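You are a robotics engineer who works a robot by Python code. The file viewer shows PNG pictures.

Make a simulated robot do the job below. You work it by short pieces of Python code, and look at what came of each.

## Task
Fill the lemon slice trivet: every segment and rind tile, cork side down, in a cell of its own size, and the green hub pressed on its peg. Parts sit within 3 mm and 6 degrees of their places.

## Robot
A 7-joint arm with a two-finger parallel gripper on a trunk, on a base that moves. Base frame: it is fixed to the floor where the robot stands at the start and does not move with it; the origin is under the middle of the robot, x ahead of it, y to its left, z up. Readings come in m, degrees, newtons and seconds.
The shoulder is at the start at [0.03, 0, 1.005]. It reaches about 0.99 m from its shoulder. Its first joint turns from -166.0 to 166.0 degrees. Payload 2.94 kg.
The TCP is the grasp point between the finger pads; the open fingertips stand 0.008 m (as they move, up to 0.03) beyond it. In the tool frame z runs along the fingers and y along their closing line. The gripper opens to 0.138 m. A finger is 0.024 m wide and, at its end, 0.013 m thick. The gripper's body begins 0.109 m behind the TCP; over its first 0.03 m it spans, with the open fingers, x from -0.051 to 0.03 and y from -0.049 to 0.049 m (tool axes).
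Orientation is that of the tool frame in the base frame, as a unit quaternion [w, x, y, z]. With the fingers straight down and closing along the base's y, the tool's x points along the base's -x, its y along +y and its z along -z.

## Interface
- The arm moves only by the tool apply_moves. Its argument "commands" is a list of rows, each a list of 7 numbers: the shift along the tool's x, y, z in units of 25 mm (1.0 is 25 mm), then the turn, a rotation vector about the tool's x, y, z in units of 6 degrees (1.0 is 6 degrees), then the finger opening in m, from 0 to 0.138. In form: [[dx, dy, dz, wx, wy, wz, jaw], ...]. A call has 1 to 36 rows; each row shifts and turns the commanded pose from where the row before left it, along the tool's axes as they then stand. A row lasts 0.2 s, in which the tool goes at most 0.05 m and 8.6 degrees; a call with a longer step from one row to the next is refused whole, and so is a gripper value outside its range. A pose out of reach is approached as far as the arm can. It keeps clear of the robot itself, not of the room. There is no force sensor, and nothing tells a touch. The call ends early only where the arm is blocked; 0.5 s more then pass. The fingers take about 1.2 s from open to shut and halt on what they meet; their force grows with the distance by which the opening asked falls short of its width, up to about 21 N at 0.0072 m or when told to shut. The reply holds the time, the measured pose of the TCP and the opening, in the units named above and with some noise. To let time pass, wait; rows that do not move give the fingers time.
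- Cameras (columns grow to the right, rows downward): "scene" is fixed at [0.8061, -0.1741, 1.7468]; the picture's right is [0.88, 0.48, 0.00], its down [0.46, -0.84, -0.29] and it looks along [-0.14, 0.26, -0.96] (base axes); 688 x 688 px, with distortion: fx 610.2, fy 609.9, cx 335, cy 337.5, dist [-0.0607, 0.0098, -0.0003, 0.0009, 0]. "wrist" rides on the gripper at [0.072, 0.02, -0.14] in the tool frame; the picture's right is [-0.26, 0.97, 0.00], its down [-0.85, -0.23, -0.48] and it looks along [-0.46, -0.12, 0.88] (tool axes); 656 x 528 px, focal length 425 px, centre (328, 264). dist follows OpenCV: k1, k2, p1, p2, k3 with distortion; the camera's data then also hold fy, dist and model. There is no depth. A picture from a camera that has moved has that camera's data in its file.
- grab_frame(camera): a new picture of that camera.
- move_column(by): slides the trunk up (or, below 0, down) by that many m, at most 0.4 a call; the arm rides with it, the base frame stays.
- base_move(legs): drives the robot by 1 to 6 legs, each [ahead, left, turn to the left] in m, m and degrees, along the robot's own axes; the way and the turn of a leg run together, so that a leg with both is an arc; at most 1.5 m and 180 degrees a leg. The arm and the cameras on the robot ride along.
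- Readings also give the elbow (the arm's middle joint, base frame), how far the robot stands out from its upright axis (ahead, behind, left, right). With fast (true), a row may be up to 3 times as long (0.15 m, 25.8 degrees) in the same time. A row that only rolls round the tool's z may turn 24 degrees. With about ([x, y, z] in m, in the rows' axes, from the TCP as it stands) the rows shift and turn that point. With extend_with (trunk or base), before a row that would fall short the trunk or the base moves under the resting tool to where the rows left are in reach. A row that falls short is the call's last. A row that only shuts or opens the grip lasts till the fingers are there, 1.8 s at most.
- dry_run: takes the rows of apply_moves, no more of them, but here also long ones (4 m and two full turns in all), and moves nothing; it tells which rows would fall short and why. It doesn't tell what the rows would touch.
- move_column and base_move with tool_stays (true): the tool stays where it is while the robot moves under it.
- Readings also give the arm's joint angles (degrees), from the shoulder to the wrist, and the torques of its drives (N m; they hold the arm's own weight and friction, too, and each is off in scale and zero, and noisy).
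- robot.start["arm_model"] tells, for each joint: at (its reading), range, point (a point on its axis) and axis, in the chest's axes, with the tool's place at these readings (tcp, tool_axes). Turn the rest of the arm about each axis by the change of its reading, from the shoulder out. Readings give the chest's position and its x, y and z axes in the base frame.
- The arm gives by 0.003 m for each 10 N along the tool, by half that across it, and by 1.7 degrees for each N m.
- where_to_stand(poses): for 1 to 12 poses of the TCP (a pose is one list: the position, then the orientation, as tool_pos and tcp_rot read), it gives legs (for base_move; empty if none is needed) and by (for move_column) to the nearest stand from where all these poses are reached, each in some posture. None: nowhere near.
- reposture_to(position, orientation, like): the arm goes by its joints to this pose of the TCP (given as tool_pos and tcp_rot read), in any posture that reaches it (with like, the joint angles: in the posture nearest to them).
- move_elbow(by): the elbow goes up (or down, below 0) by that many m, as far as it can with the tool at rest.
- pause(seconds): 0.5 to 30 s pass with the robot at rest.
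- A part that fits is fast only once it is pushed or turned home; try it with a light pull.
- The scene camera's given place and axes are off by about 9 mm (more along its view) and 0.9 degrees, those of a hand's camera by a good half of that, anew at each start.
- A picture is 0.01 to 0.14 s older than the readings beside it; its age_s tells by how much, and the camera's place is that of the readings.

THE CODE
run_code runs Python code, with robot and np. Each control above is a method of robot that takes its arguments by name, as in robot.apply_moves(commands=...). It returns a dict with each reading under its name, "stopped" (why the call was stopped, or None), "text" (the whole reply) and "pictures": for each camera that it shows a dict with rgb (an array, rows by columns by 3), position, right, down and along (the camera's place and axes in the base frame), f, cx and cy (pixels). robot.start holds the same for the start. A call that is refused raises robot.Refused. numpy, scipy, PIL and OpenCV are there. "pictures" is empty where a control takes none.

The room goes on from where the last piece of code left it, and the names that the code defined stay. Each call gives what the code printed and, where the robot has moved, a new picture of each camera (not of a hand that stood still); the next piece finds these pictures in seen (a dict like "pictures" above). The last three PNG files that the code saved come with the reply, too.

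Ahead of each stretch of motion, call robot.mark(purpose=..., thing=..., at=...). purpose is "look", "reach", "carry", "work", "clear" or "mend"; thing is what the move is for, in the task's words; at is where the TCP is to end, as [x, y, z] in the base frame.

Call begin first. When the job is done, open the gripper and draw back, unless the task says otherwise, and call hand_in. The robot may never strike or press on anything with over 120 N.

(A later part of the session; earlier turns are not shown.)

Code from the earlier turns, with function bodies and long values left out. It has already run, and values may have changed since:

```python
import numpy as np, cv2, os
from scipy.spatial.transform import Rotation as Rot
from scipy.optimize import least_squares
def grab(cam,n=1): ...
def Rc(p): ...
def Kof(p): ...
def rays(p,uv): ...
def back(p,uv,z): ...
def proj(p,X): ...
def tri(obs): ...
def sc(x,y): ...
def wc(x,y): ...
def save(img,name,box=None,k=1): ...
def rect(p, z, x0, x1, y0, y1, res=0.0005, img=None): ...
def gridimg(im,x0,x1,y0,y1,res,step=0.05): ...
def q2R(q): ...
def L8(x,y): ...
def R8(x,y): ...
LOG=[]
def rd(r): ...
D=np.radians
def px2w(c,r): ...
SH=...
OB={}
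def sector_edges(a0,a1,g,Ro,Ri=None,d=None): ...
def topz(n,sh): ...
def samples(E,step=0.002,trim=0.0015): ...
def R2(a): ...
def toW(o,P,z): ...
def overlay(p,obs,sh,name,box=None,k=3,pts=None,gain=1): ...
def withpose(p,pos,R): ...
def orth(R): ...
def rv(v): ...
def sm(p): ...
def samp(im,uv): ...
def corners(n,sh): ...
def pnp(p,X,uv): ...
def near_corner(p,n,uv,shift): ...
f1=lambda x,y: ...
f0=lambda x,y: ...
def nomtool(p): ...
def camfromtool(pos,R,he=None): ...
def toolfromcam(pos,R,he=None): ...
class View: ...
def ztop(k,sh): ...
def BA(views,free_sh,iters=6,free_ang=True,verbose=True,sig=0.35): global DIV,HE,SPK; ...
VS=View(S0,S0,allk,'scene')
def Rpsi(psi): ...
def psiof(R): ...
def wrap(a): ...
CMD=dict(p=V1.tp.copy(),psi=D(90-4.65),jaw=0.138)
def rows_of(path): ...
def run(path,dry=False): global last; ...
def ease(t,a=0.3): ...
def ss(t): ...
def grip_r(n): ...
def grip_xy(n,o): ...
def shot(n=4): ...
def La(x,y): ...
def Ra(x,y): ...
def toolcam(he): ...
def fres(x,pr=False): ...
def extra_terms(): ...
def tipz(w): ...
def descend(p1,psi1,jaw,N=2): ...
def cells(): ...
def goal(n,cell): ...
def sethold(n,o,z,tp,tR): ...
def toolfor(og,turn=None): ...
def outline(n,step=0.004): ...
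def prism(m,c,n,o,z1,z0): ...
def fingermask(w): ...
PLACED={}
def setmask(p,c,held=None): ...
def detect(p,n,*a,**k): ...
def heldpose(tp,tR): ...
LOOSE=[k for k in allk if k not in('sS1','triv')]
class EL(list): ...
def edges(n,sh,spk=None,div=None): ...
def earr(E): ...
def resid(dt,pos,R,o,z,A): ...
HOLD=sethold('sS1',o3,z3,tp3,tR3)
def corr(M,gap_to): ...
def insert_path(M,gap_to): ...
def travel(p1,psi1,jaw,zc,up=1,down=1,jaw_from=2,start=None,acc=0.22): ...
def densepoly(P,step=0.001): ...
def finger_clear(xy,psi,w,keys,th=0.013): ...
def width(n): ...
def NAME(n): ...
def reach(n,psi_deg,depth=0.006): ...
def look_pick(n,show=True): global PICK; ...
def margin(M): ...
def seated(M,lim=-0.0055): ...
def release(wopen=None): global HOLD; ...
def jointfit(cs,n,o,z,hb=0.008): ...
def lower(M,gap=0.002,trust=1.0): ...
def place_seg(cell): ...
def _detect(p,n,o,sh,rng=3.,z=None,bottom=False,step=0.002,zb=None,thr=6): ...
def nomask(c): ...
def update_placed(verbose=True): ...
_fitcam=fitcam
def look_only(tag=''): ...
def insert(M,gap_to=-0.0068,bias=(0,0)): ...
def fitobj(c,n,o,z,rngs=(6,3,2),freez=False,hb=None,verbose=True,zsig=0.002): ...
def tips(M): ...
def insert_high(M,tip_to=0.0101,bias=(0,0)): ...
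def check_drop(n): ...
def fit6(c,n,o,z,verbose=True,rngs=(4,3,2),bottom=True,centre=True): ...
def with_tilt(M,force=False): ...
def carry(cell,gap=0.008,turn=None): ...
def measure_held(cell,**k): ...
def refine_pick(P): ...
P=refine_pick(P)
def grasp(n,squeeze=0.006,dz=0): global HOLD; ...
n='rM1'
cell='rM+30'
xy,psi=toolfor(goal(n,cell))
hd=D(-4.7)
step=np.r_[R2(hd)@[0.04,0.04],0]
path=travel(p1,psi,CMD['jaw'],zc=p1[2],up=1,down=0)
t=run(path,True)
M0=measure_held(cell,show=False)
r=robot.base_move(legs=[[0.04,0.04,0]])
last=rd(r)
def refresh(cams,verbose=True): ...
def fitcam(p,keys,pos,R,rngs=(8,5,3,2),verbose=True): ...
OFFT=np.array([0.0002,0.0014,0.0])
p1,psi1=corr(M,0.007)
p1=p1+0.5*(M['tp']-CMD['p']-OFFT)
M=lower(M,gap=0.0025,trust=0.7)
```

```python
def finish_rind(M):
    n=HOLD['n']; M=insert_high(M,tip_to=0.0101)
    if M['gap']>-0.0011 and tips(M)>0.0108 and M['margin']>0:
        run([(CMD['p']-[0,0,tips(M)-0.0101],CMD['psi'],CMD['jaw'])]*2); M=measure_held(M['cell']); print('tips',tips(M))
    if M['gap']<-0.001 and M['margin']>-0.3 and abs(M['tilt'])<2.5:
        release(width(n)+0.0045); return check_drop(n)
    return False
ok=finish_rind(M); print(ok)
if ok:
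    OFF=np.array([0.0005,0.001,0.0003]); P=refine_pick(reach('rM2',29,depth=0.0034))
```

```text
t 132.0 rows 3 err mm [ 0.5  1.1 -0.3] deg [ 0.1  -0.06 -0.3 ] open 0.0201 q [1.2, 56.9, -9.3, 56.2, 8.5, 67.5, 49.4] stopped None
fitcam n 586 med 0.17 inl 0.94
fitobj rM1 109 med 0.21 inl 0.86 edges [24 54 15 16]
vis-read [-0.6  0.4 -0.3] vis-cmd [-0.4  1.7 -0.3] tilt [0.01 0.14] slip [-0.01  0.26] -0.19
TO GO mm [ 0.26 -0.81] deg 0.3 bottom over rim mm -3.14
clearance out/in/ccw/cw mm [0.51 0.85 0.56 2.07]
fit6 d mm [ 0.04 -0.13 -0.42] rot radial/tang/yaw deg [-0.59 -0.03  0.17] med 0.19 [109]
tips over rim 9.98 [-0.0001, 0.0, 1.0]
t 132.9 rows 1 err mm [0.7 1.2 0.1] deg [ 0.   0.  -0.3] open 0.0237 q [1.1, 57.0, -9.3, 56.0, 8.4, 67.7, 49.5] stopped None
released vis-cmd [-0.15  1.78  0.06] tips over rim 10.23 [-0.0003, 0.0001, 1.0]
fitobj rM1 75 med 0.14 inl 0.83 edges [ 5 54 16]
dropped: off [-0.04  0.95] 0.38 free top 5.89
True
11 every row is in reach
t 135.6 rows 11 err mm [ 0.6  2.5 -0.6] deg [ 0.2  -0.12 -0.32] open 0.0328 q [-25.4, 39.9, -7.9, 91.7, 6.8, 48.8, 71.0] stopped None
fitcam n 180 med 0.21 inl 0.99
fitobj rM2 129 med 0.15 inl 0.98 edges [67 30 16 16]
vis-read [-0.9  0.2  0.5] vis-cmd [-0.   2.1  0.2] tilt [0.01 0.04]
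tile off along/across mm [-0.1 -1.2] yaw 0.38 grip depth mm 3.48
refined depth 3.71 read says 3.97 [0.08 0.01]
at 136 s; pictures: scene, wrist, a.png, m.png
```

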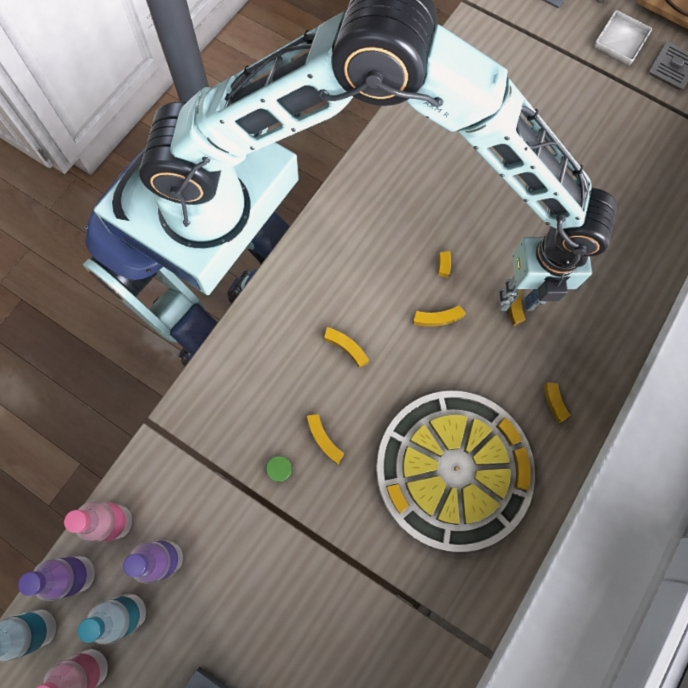

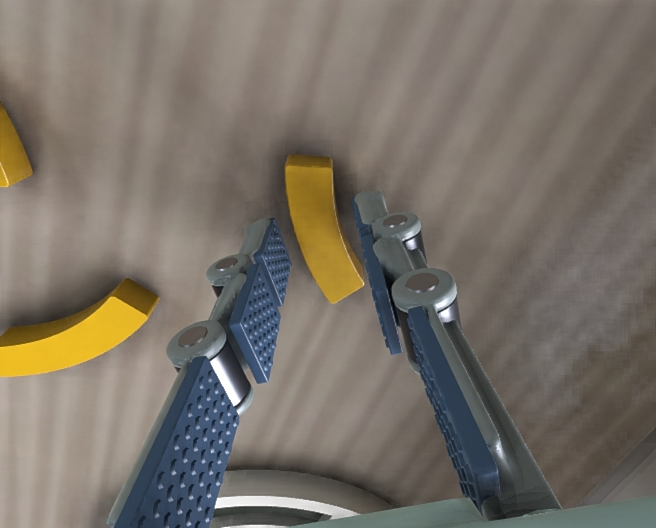

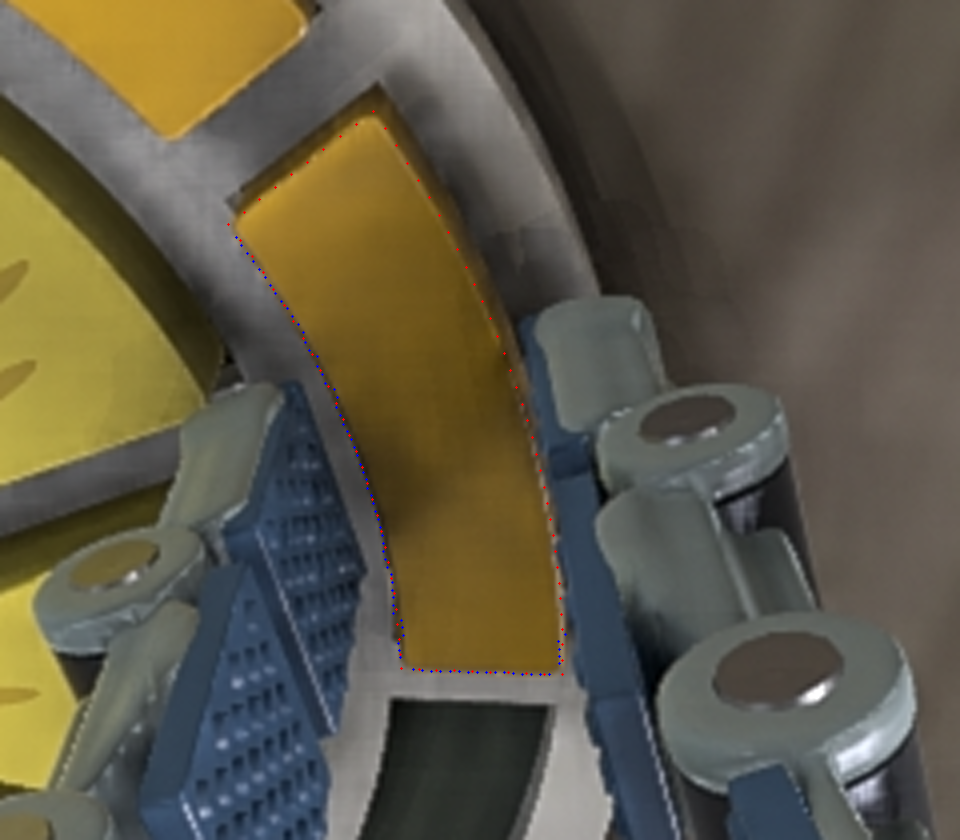

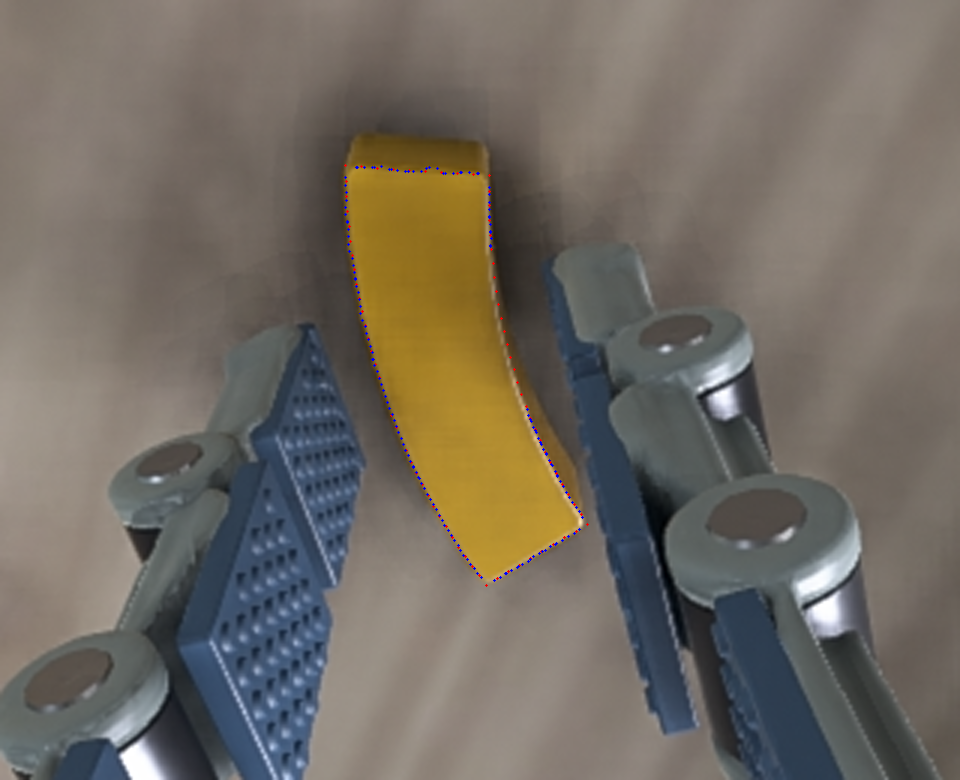

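```python
def finish_rind(M):
    n=HOLD['n']; M=insert_high(M,tip_to=0.0104)
    if M['gap']>-0.0011 and tips(M)>0.011 and M['margin']>0:
        run([(CMD['p']-[0,0,tips(M)-0.0103],CMD['psi'],CMD['jaw'])]*2); M=measure_held(M['cell']); print('tips',tips(M))
    if M['gap']<-0.001 and M['margin']>-0.3 and abs(M['tilt'])<2.5:
        release(width(n)+0.0045); return check_drop(n)
    return False
def place_rind(cell):
    M=carry(cell); return lower(M,gap=0.0028,trust=0.65)
OFFT=np.array([0.0005,0.0018,-0.0002])
grasp('rM2'); M=place_rind('rM+200')
```

```text
t 136.5 rows 1 err mm [ 0.6  2.5 -0.6] deg [ 0.2  -0.12 -0.32] open 0.0207 q [-25.4, 39.9, -7.9, 91.7, 6.8, 48.8, 71.0] stopped None
fitobj rM2 97 med 0.23 inl 0.97 edges [64  9 16  8]
held: off [ 0.13 -0.91] yaw 0.44 depth 3.99 opening 0.0207
13 psi 19.4 every row is in reach
t 139.5 rows 13 err mm [ 0.1  1.5 -2.8] deg [-0.03  0.16 -0.24] open 0.0207 q [7.1, 32.0, -15.1, 102.5, 10.6, 47.1, 38.9] stopped None
fitcam n 778 med 0.17 inl 0.92
fitcam n 458 med 0.14 inl 0.93
fitobj rM2 80 med 0.28 inl 0.84 edges [48  8 16  8]
vis-read [0.3 1.  0.7] vis-cmd [-0.2  2.6 -2.1] tilt [-0.17 -0.13] slip [-0.24  0.11] -0.35
TO GO mm [ 1.06 -0.81] deg 0.49 bottom over rim mm 6.14
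clearance out/in/ccw/cw mm [0.3  1.73 2.59 0.37]
fit6 d mm [-0.03  0.04 -0.02] rot radial/tang/yaw deg [-0.54  0.   -0.12] med 0.21 [82, 16]
t 140.3 rows 2 err mm [-0.5  1.7 -1. ] deg [-0.03  0.16 -0.53] open 0.0207 q [7.2, 32.4, -15.0, 102.3, 10.8, 46.9, 38.8] stopped None
fitcam n 717 med 0.2 inl 0.9
fitcam n 403 med 0.17 inl 0.92
fitobj rM2 81 med 0.3 inl 0.88 edges [48  9 16  8]
vis-read [-0.3  0.9  0. ] vis-cmd [-0.2  2.5 -1.5] tilt [-0.13 -0.14] slip [-0.16  0.05] -0.51
TO GO mm [ 0.09 -0.19] deg 0.68 bottom over rim mm 2.68
clearance out/in/ccw/cw mm [0.74 0.82 1.49 0.94]
fit6 d mm [-0.04  0.03 -0.23] rot radial/tang/yaw deg [-0.26  0.02 -0.14] med 0.3 [83, 16]
at 140 s; pictures: scene, wrist, m.png
```

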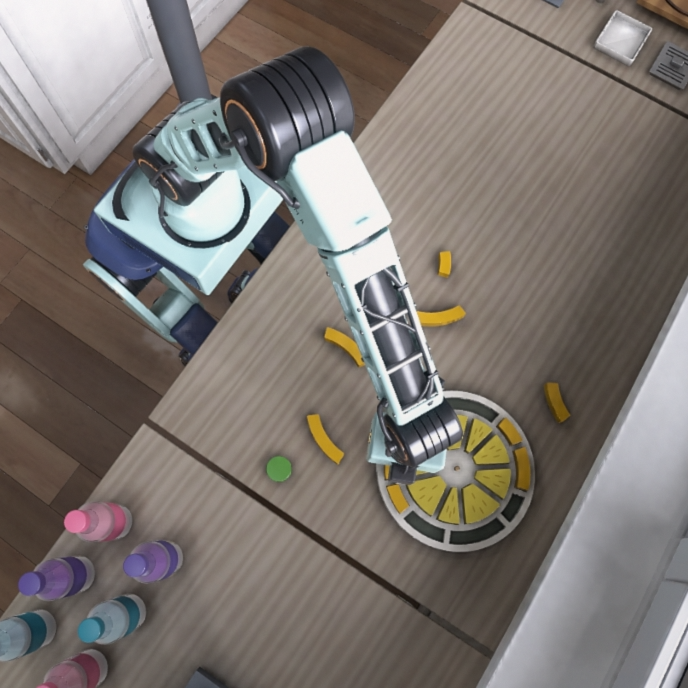

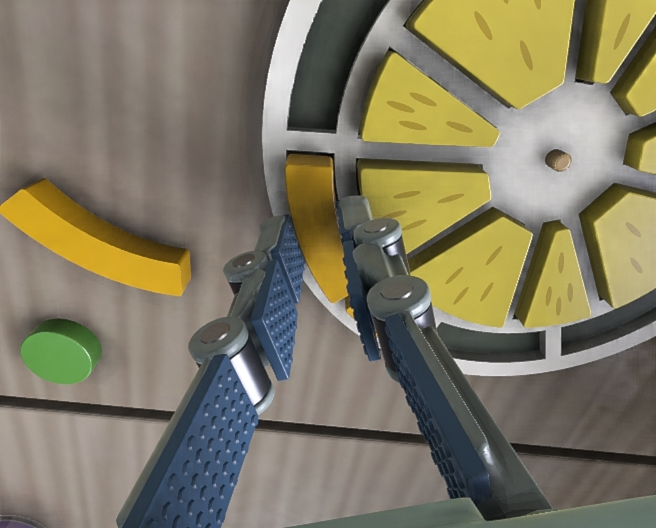

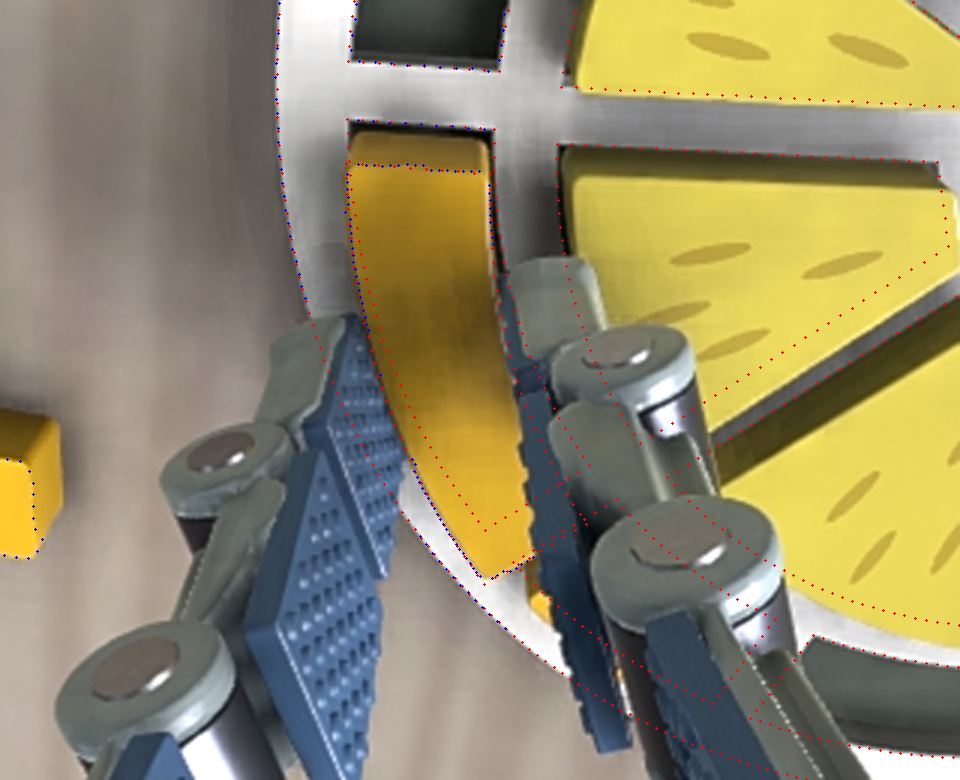

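```python
print(proj(VS.cam(),[[1.11,-0.01,1.12],[1.11,-0.06,1.12],[1.11,-0.06,1.02],[1.08,-0.13,1.12]]))
ok=finish_rind(M); print(ok)
if ok:
    OFF=np.array([0.0005,0.0015,0.0]); P=refine_pick(reach('rS1',24,depth=0.0034))
```

```text
[[670.38296854 523.5159124 ]
 [652.90827382 570.42193763]
 [607.56068012 564.2676449 ]
 [598.15901281 623.64961722]]
t 141.3 rows 3 err mm [-0.6  1.9 -1.4] deg [-0.12  0.23 -0.53] open 0.0207 q [7.5, 32.7, -14.8, 102.5, 10.8, 46.3, 38.2] stopped None
fitcam n 731 med 0.2 inl 0.89
fitcam n 426 med 0.14 inl 0.91
fitobj rM2 81 med 0.36 inl 0.8 edges [50  8 16  7]
vis-read [ 0.3  0.7 -0.1] vis-cmd [-0.6  2.4 -1. ] tilt [-0.15 -0.11] slip [-0.14  0.07] -0.38
TO GO mm [0.43 0.03] deg 0.04 bottom over rim mm -1.19
clearance out/in/ccw/cw mm [0.66 1.46 1.57 1.33]
fit6 d mm [ 0.02 -0.13 -0.34] rot radial/tang/yaw deg [0.33 0.01 0.02] med 0.27 [81]
tips over rim 10.94 [0.0, 0.0, 1.0]
t 141.8 rows 1 err mm [-0.2  2.2 -1.2] deg [-0.12  0.23 -0.53] open 0.0233 q [7.4, 32.7, -14.8, 102.4, 10.8, 46.4, 38.2] stopped None
released vis-cmd [-0.35  2.5  -0.89] tips over rim 10.94 [0.0, 0.0, 1.0]
fitobj rM2 103 med 0.23 inl 0.88 edges [67 10 16 10]
dropped: off [-0.19 -0.05] 0.28 free top 10.34
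True
13 every row is in reach
t 144.7 rows 13 err mm [0.9 1.1 0.5] deg [-0.13  0.22 -0.52] open 0.0326 q [-32.3, 24.4, -7.0, 120.0, 4.9, 36.0, 83.8] stopped None
fitcam n 90 med 0.15 inl 0.96
fitobj rS1 84 med 0.12 inl 0.93 edges [18 34 16 16]
vis-read [ 0.2 -0.6  2.6] vis-cmd [1.3 0.7 2.5] tilt [-0.24 -0.02]
tile off along/across mm [-0.3  1. ] yaw 0.95 grip depth mm 0.89
refined depth 1.54 read says 3.52 [-0.16 -0.15]
at 145 s; pictures: scene, wrist, a.png, m.png
```

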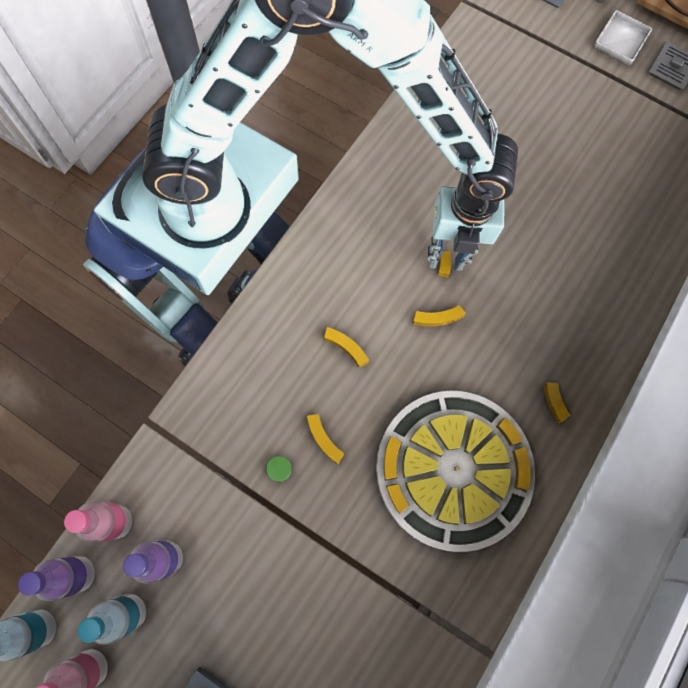

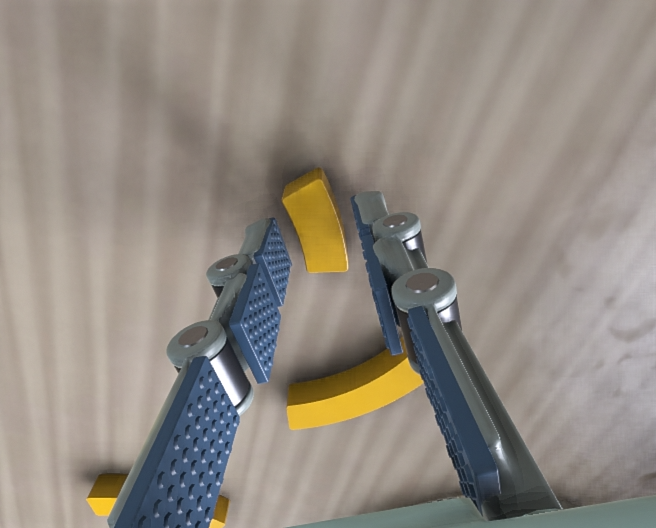

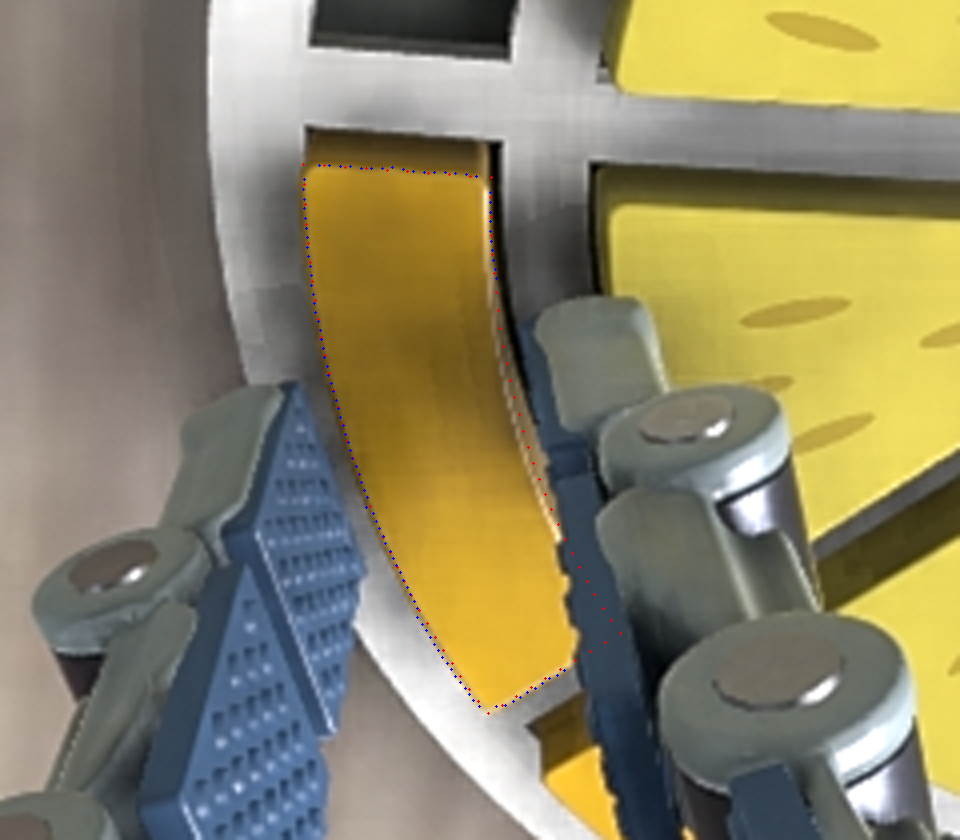

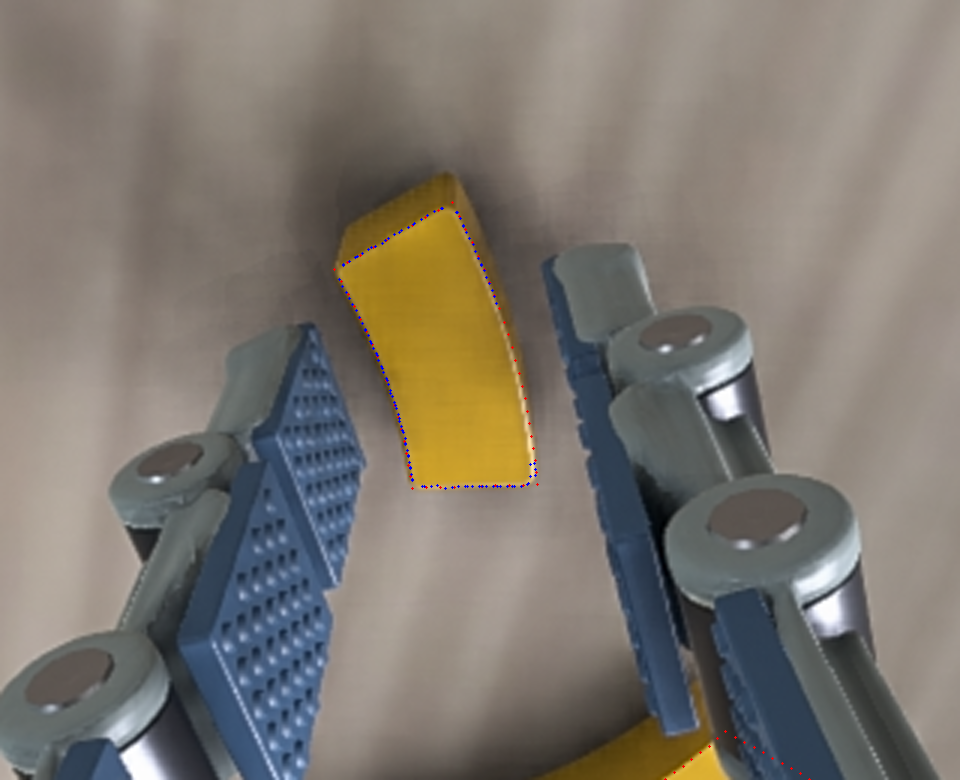

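```python
grasp('rS1',dz=-0.0017); OFFT=np.array([0.0001,0.0016,-0.0003]); M=place_rind('rS-10')
```

```text
t 145.5 rows 2 err mm [3.1 0.4 1.4] deg [-0.03  0.16 -0.01] open 0.0202 q [-32.2, 24.6, -6.9, 120.0, 4.9, 35.8, 83.3] stopped None
fitobj rS1 71 med 0.27 inl 0.8 edges [11 30 14 16]
held: off [-0.06  0.89] yaw 0.41 depth 4.31 opening 0.0202
15 psi -6.6 every row is in reach
t 148.9 rows 15 err mm [ 0.6  1.3 -0.6] deg [ 0.32 -0.02 -0.22] open 0.0202 q [4.2, 62.2, -16.2, 45.1, 15.1, 74.2, 76.0] stopped None
fitcam n 603 med 0.21 inl 0.91
fitobj rS1 62 med 0.32 inl 0.74 edges [11 28 14  9]
vis-read [-1.7  1.2 -0.5] vis-cmd [-0.8  2.  -0.7] tilt [0.14 0.19] slip [0.09 0.06] -0.21
TO GO mm [ 0.77 -0.56] deg 0.37 bottom over rim mm 7.57
clearance out/in/ccw/cw mm [1.66 0.07 0.53 1.39]
fit6 d mm [-0.    0.28  0.03] rot radial/tang/yaw deg [-0.52 -0.    0.34] med 0.48 [63, 20]
t 149.8 rows 2 err mm [ 0.8  2.4 -1.1] deg [ 0.4  -0.1  -0.44] open 0.0202 q [4.3, 62.6, -16.1, 45.1, 15.2, 73.8, 75.9] stopped None
fitcam n 561 med 0.21 inl 0.93
fitobj rS1 69 med 0.47 inl 0.7 edges [11 30 14 14]
vis-read [-1.1  0.6 -0.5] vis-cmd [-0.6  2.4 -1. ] tilt [0.15 0.15] slip [0.09 0.32] 0.06
TO GO mm [ 0.14 -0.78] deg 0.09 bottom over rim mm 2.37
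clearance out/in/ccw/cw mm [1.11 0.7  0.42 1.87]
fit6 d mm [0.02 0.08 0.02] rot radial/tang/yaw deg [-0.77 -0.    0.15] med 0.42 [72, 20]
at 150 s; pictures: scene, wrist, m.png
```

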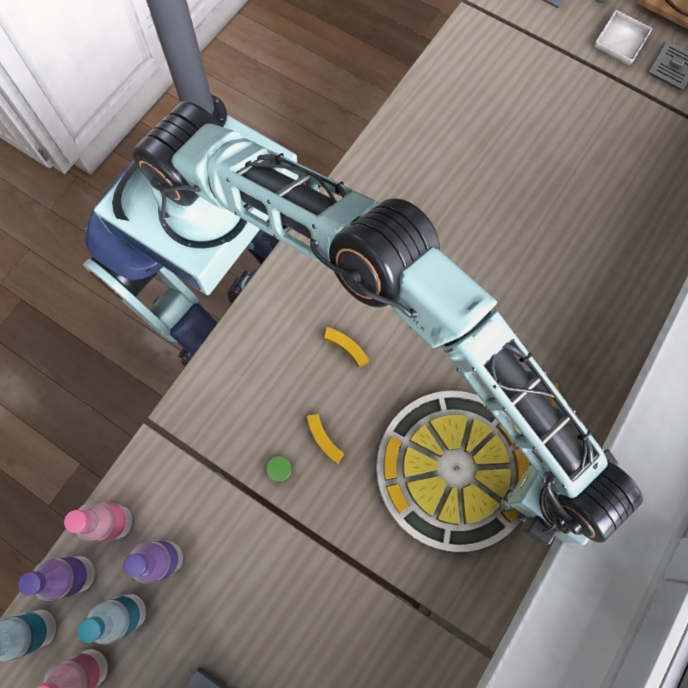

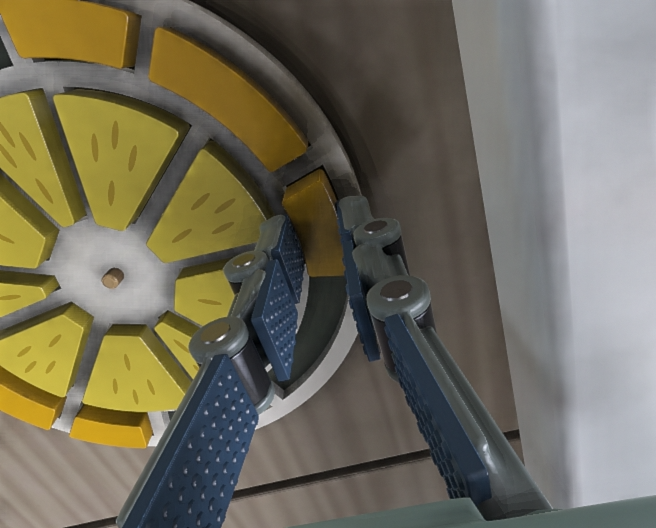

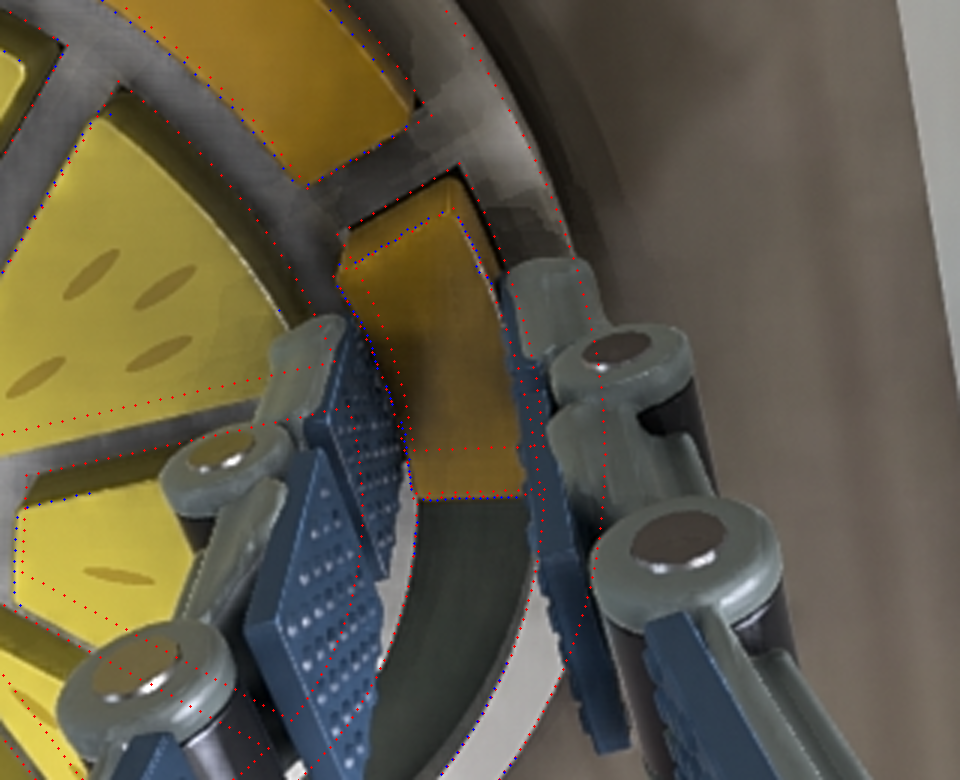

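```python
M=lower(M,gap=0.0014,trust=1.0)
if M['margin']>0.4:
    ok=finish_rind(M); print(ok)
    if ok:
        OFF=np.array([0.0002,0.0015,0.0]); P=refine_pick(reach('rM3',44,depth=0.0036))
```

```text
t 150.2 rows 2 err mm [-1.3  0.4 -0.9] deg [ 0.32 -0.02 -0.5 ] open 0.0202 q [4.4, 62.7, -16.1, 45.1, 15.2, 73.7, 75.8] stopped None
fitcam n 554 med 0.21 inl 0.91
fitobj rS1 69 med 0.53 inl 0.75 edges [11 30 14 14]
vis-read [-0.8  1.  -0.2] vis-cmd [-1.1  1.5 -0.8] tilt [0.14 0.15] slip [0.09 0.37] 0.1
TO GO mm [0.42 0.85] deg 0.04 bottom over rim mm 1.63
clearance out/in/ccw/cw mm [1.23 0.62 2.   0.26]
fit6 d mm [0.02 0.07 0.03] rot radial/tang/yaw deg [-0.85  0.    0.13] med 0.41 [71, 19]
at 150 s; pictures: scene, wrist, m.png
```

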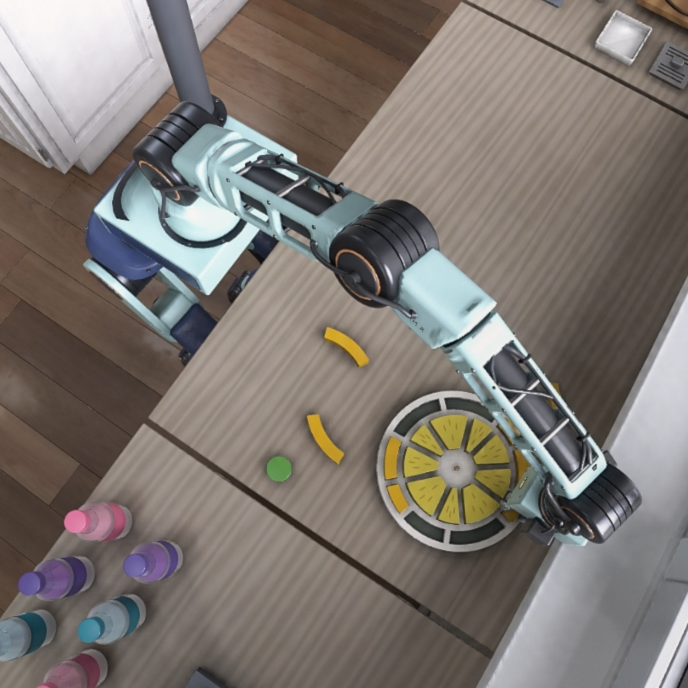

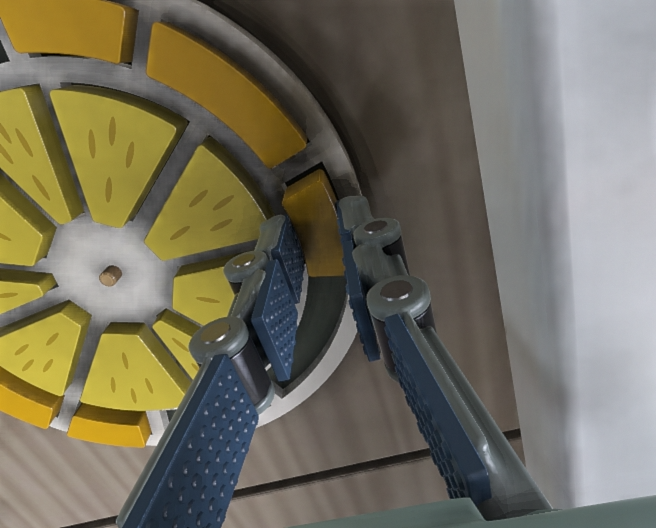

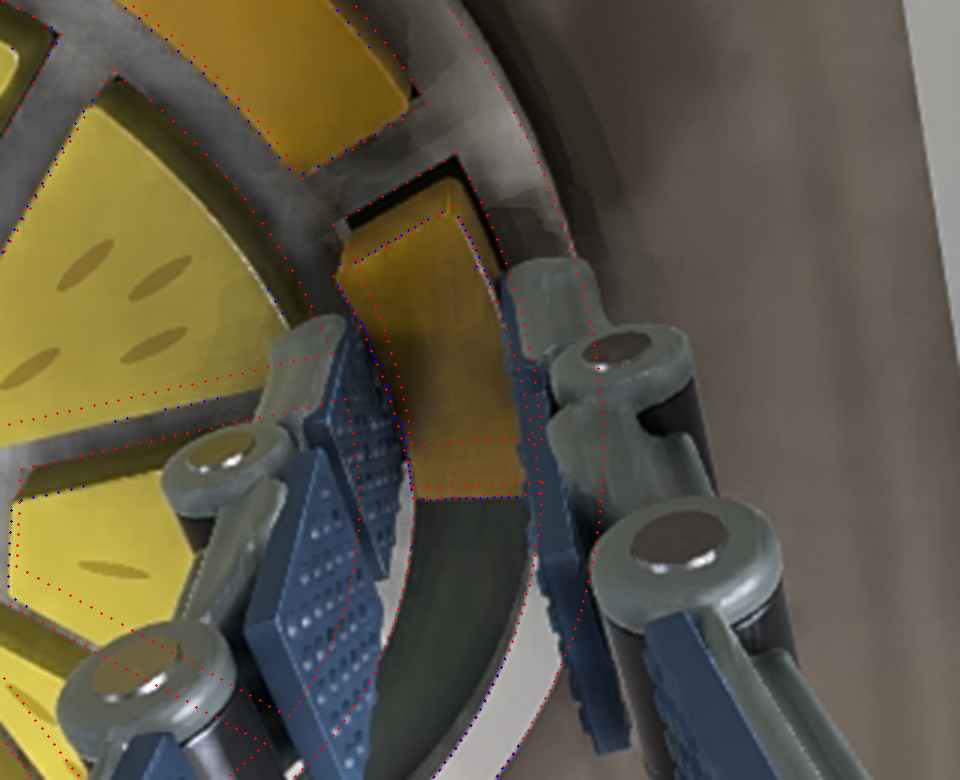

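```python
def insert(M,gap_to=-0.0066,bias=(0,0)):
    M2=dict(M,dxy=M['dxy']*0.55+np.array(bias),da=0.5*M['da']); run(insert_path(M2,gap_to)); return measure_held(M['cell'])
ok=finish_rind(M); print(ok)
if ok:
    OFF=np.array([0.0002,0.0015,0.0]); P=refine_pick(reach('rM3',44,depth=0.0036))
```

```text
t 151.3 rows 3 err mm [-0.8  0.9 -1.2] deg [ 0.16 -0.01  0.05] open 0.0202 q [4.4, 63.1, -16.0, 44.8, 15.1, 73.6, 75.4] stopped None
fitcam n 531 med 0.23 inl 0.93
fitobj rS1 70 med 0.45 inl 0.7 edges [11 29 14 16]
vis-read [-0.4  1.   0.7] vis-cmd [-0.5  1.8 -0.3] tilt [0.1  0.14] slip [0.08 0.36] 0.12
TO GO mm [-0.37  0.12] deg -0.44 bottom over rim mm -0.94
clearance out/in/ccw/cw mm [0.53 1.3  1.28 1.2 ]
fit6 d mm [-0.   -0.11 -0.14] rot radial/tang/yaw deg [-1.63 -0.    0.28] med 0.22 [70]
TILTED: to go [-0.33  0.63] -0.72 lowest corner -1.72
clearance out/in/ccw/cw mm [0.32 1.13 1.71 0.68]
tips over rim 10.87 [0.0, 0.0, 1.0]
False
at 151 s; pictures: scene, wrist, m.png
```

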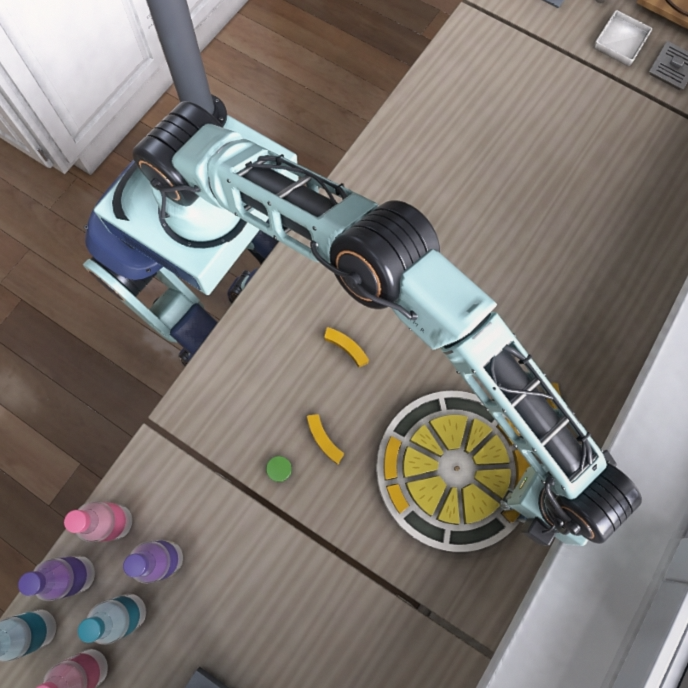

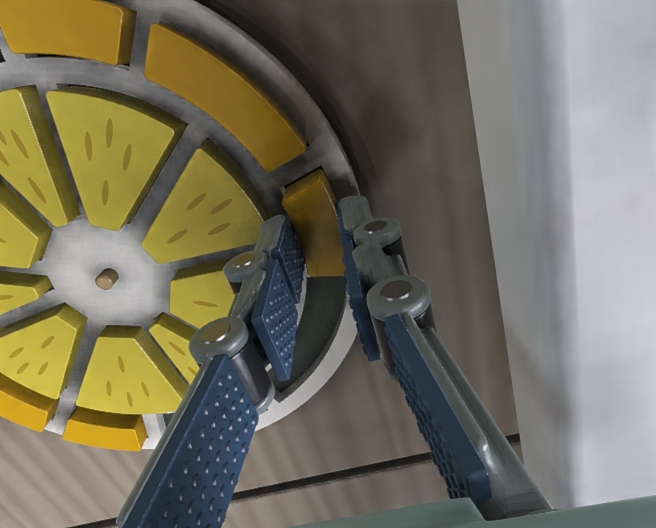

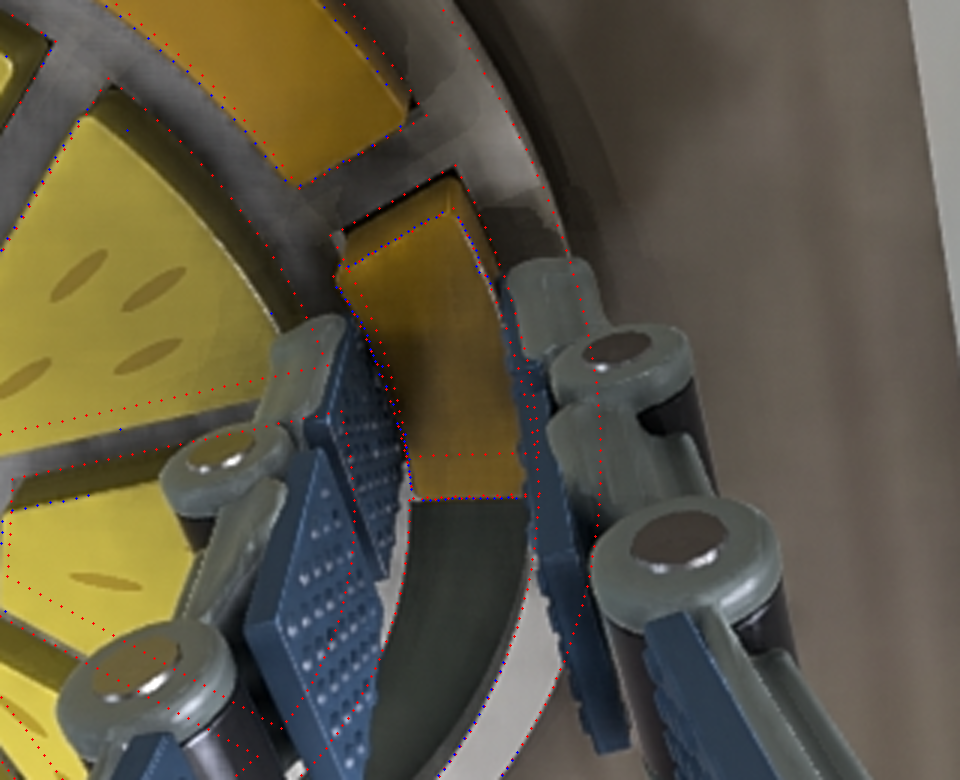

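```python
run([(CMD['p']-[0,0,0.0007],CMD['psi'],CMD['jaw'])]); release(width('rS1')+0.0045); ok=check_drop('rS1'); print(ok)
if ok:
    OFF=np.array([0.0002,0.0015,0.0]); P=refine_pick(reach('rM3',44,depth=0.0036))
```

```text
t 151.5 rows 1 err mm [-0.8  0.9 -0.6] deg [ 0.16 -0.01  0.05] open 0.0202 q [4.4, 63.1, -16.0, 44.8, 15.1, 73.6, 75.4] stopped None
t 152.5 rows 1 err mm [-0.8  0.9 -0.6] deg [ 0.16 -0.01  0.05] open 0.0233 q [4.4, 63.1, -16.0, 44.8, 15.1, 73.6, 75.4] stopped None
released vis-cmd [-0.51  1.56 -0.19] tips over rim 10.16 [0.0, 0.0, 1.0]
fitobj rS1 66 med 0.31 inl 0.82 edges [ 0 34 16 16]
dropped: off [ 0.47 -0.02] -0.37 free top 11.3
True
11 every row is in reach
t 155.2 rows 11 err mm [ 1.7 -0.4  0.1] deg [ 0.15  0.06 -0.33] open 0.0325 q [-9.2, 57.2, -6.7, 57.9, 6.4, 65.2, 44.3] stopped None
fitcam n 299 med 0.21 inl 0.93
fitobj rM3 128 med 0.18 inl 0.97 edges [67 29 16 16]
vis-read [-0.9  1.   0.2] vis-cmd [0.2 0.2 0.1] tilt [-0.13  0.24]
tile off along/across mm [0.9 0.9] yaw 0.42 grip depth mm 3.49
refined depth 3.93 read says 3.64 [-0.15  0.05]
at 155 s; pictures: scene, wrist, a.png, m.png
```

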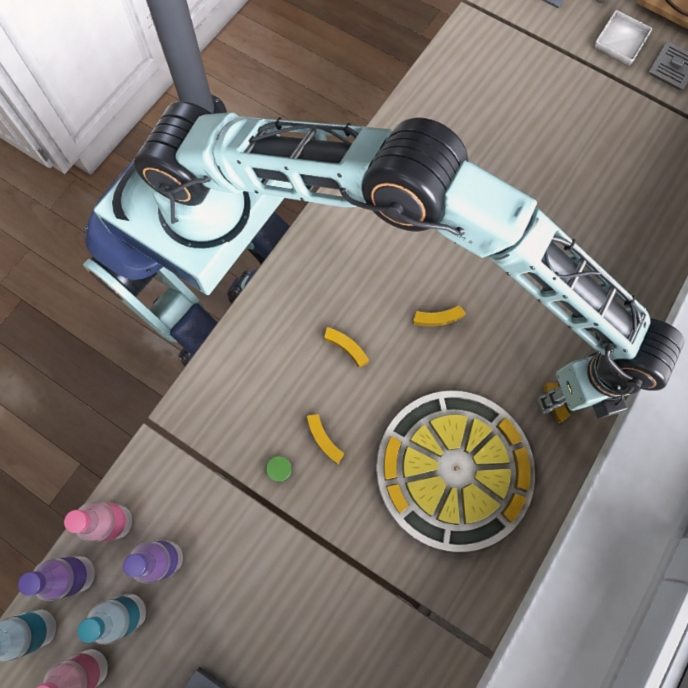

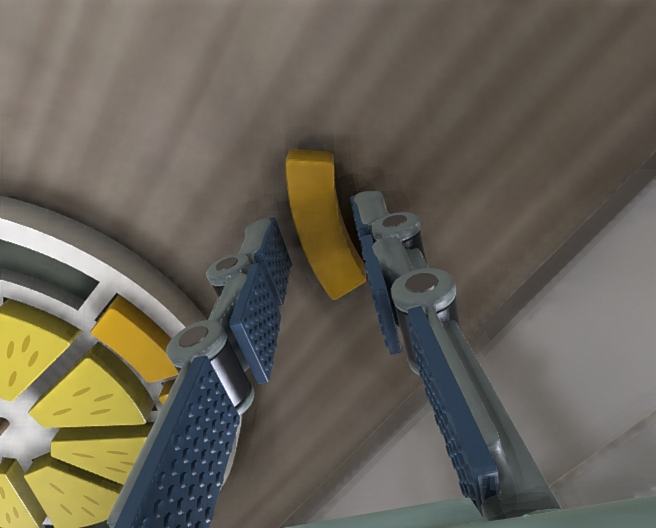

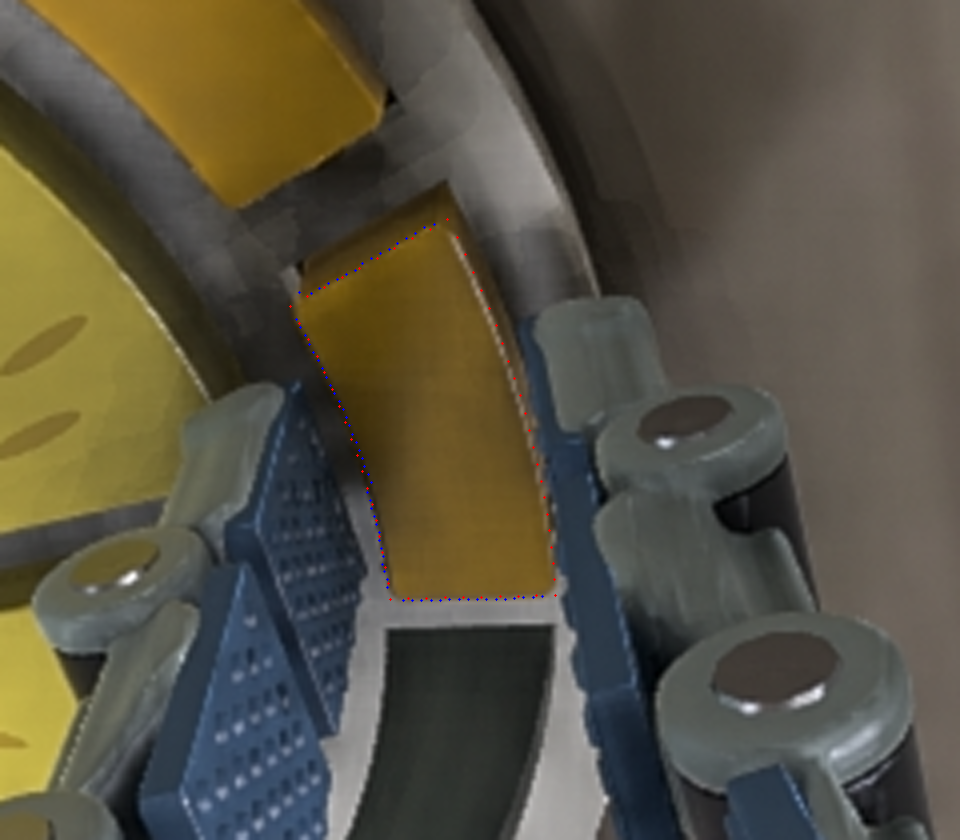

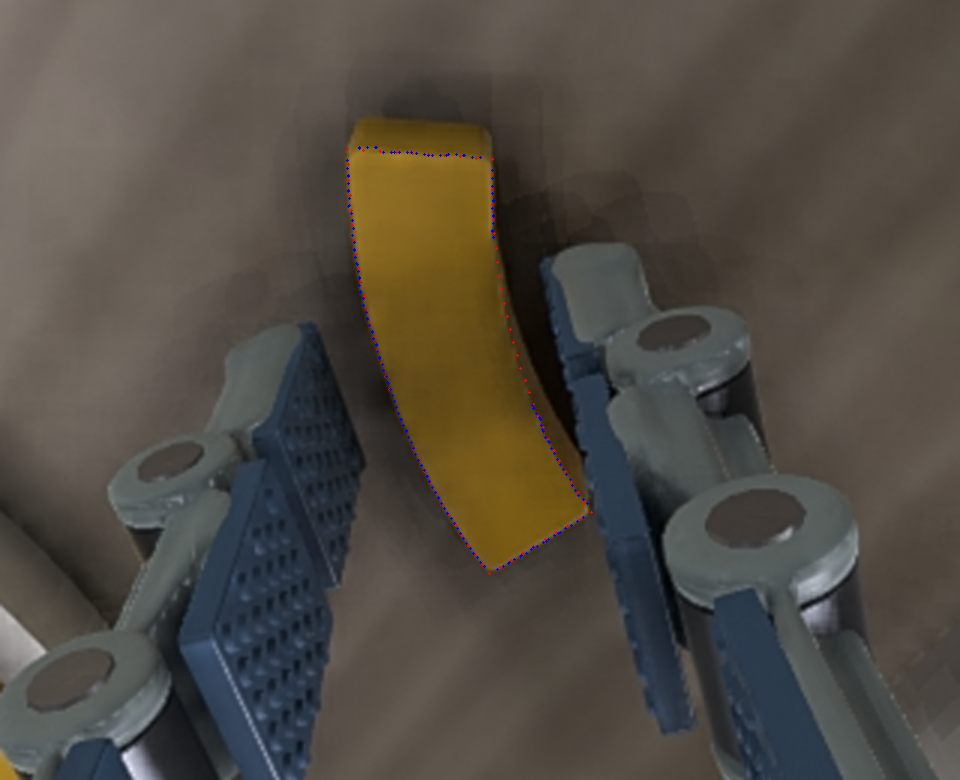

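```python
def check_triv():
    cs=update_placed(); mt=np.zeros((688,688),np.uint8)
    for k in PLACED: prism(mt,cs,k[:3],OB[k],ztop(k,SH),SH['zt']+SH['ht'])
    cs['mask_t']=cv2.dilate(mt,np.ones((5,5),np.uint8)).astype(np.float32)
    o,z,d=fitobj(cs,'triv',OB['triv'],topz('triv',SH),rngs=(2,1.5)); print('trivet moved mm, deg',((o-OB['triv'])[:2]*1e3).round(2),np.degrees(o[2]-OB['triv'][2]).round(2))
check_triv(); refresh([P['c']])
OFFT=np.array([0.0,0.0022,-0.0005])
grasp('rM3'); M=place_rind('rM-90')
```

```text
fitobj triv 1310 med 0.07 inl 1.0 edges [533   0   0   0   0]
trivet moved mm, deg [0.04 0.01] -0.04
sS1@in off [0.08 0.26] 0.04 [85]
sM1@in off [ 0.54 -0.67] 0.49 [111]
sL3@in off [ 0.62 -0.35] 0.36 [111]
sL1@in off [1.01 0.28] -0.24 [115]
rS2@in off [0.54 0.75] 0.09 [55, 59]
sS3@in off [-0.12  1.01] -0.2 [46, 71]
sM3@in off [-0.71 -0.43] 0.68 [38, 97]
sS2@in off [0.71 0.57] -0.08 [82, 82]
sM2@in off [-0.92 -0.44] 0.0 [52, 46]
sL2@in off [-0.19 -0.47] -0.46 [58, 111]
rS3@in off [-0.38 -1.13] 0.01 [66]
rM1@in off [0.13 0.64] 0.41 [83]
rM2@in off [-0.62 -0.24] 0.11 [78]
rS1@in off [ 0.14 -0.26] -0.38 [59]
t 155.7 rows 1 err mm [ 1.8 -0.4  0.3] deg [ 0.15  0.06 -0.33] open 0.0202 q [-9.2, 57.2, -6.7, 57.9, 6.4, 65.2, 44.3] stopped None
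fitobj rM3 97 med 0.24 inl 0.93 edges [63 10 16  8]
held: off [-0.06  1.13] yaw -0.62 depth 3.83 opening 0.0202
12 psi 88.5 every row is in reach
t 158.5 rows 12 err mm [-1.1  0.8 -1. ] deg [-0.12 -0.11 -0.3 ] open 0.0202 q [21.9, 47.2, 0.9, 72.6, -0.8, 60.1, -23.8] stopped None
fitcam n 622 med 0.3 inl 0.85
fitobj rM3 96 med 0.13 inl 0.91 edges [61 11 16  8]
vis-read [-0.5  0.8 -0.6] vis-cmd [-1.   2.2 -1.8] tilt [-0.03  0.32] slip [ 0.16 -0.  ] 0.23
TO GO mm [ 0.81 -0.13] deg -0.1 bottom over rim mm 6.66
clearance out/in/ccw/cw mm [0.86 0.72 2.02 0.51]
fit6 d mm [-0.21 -0.02 -0.03] rot radial/tang/yaw deg [-1.55  0.01 -0.31] med 0.14 [97, 16]
TILTED: to go [ 1.4  -0.13] 0.21 lowest corner 5.71
clearance out/in/ccw/cw mm [ 0.82  0.74  2.6  -0.09]
t 159.1 rows 2 err mm [-0.3  1.2 -1.2] deg [-0.12 -0.11 -0.42] open 0.0202 q [21.9, 47.8, 0.9, 72.1, -0.8, 59.9, -23.8] stopped None
fitcam n 613 med 0.28 inl 0.82
fitobj rM3 97 med 0.15 inl 0.91 edges [62 11 16  8]
vis-read [-1.   0.9 -0.1] vis-cmd [-0.5  1.4 -1.2] tilt [0.06 0.24] slip [ 0.15 -0.  ] 0.18
TO GO mm [-0.79  0.87] deg 0.0 bottom over rim mm 2.96
clearance out/in/ccw/cw mm [0.02 1.67 0.82 2.38]
fit6 d mm [-0.18 -0.02 -0.01] rot radial/tang/yaw deg [-1.39  0.   -0.28] med 0.13 [97, 16]
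at 159 s; pictures: scene, wrist, m.png
```

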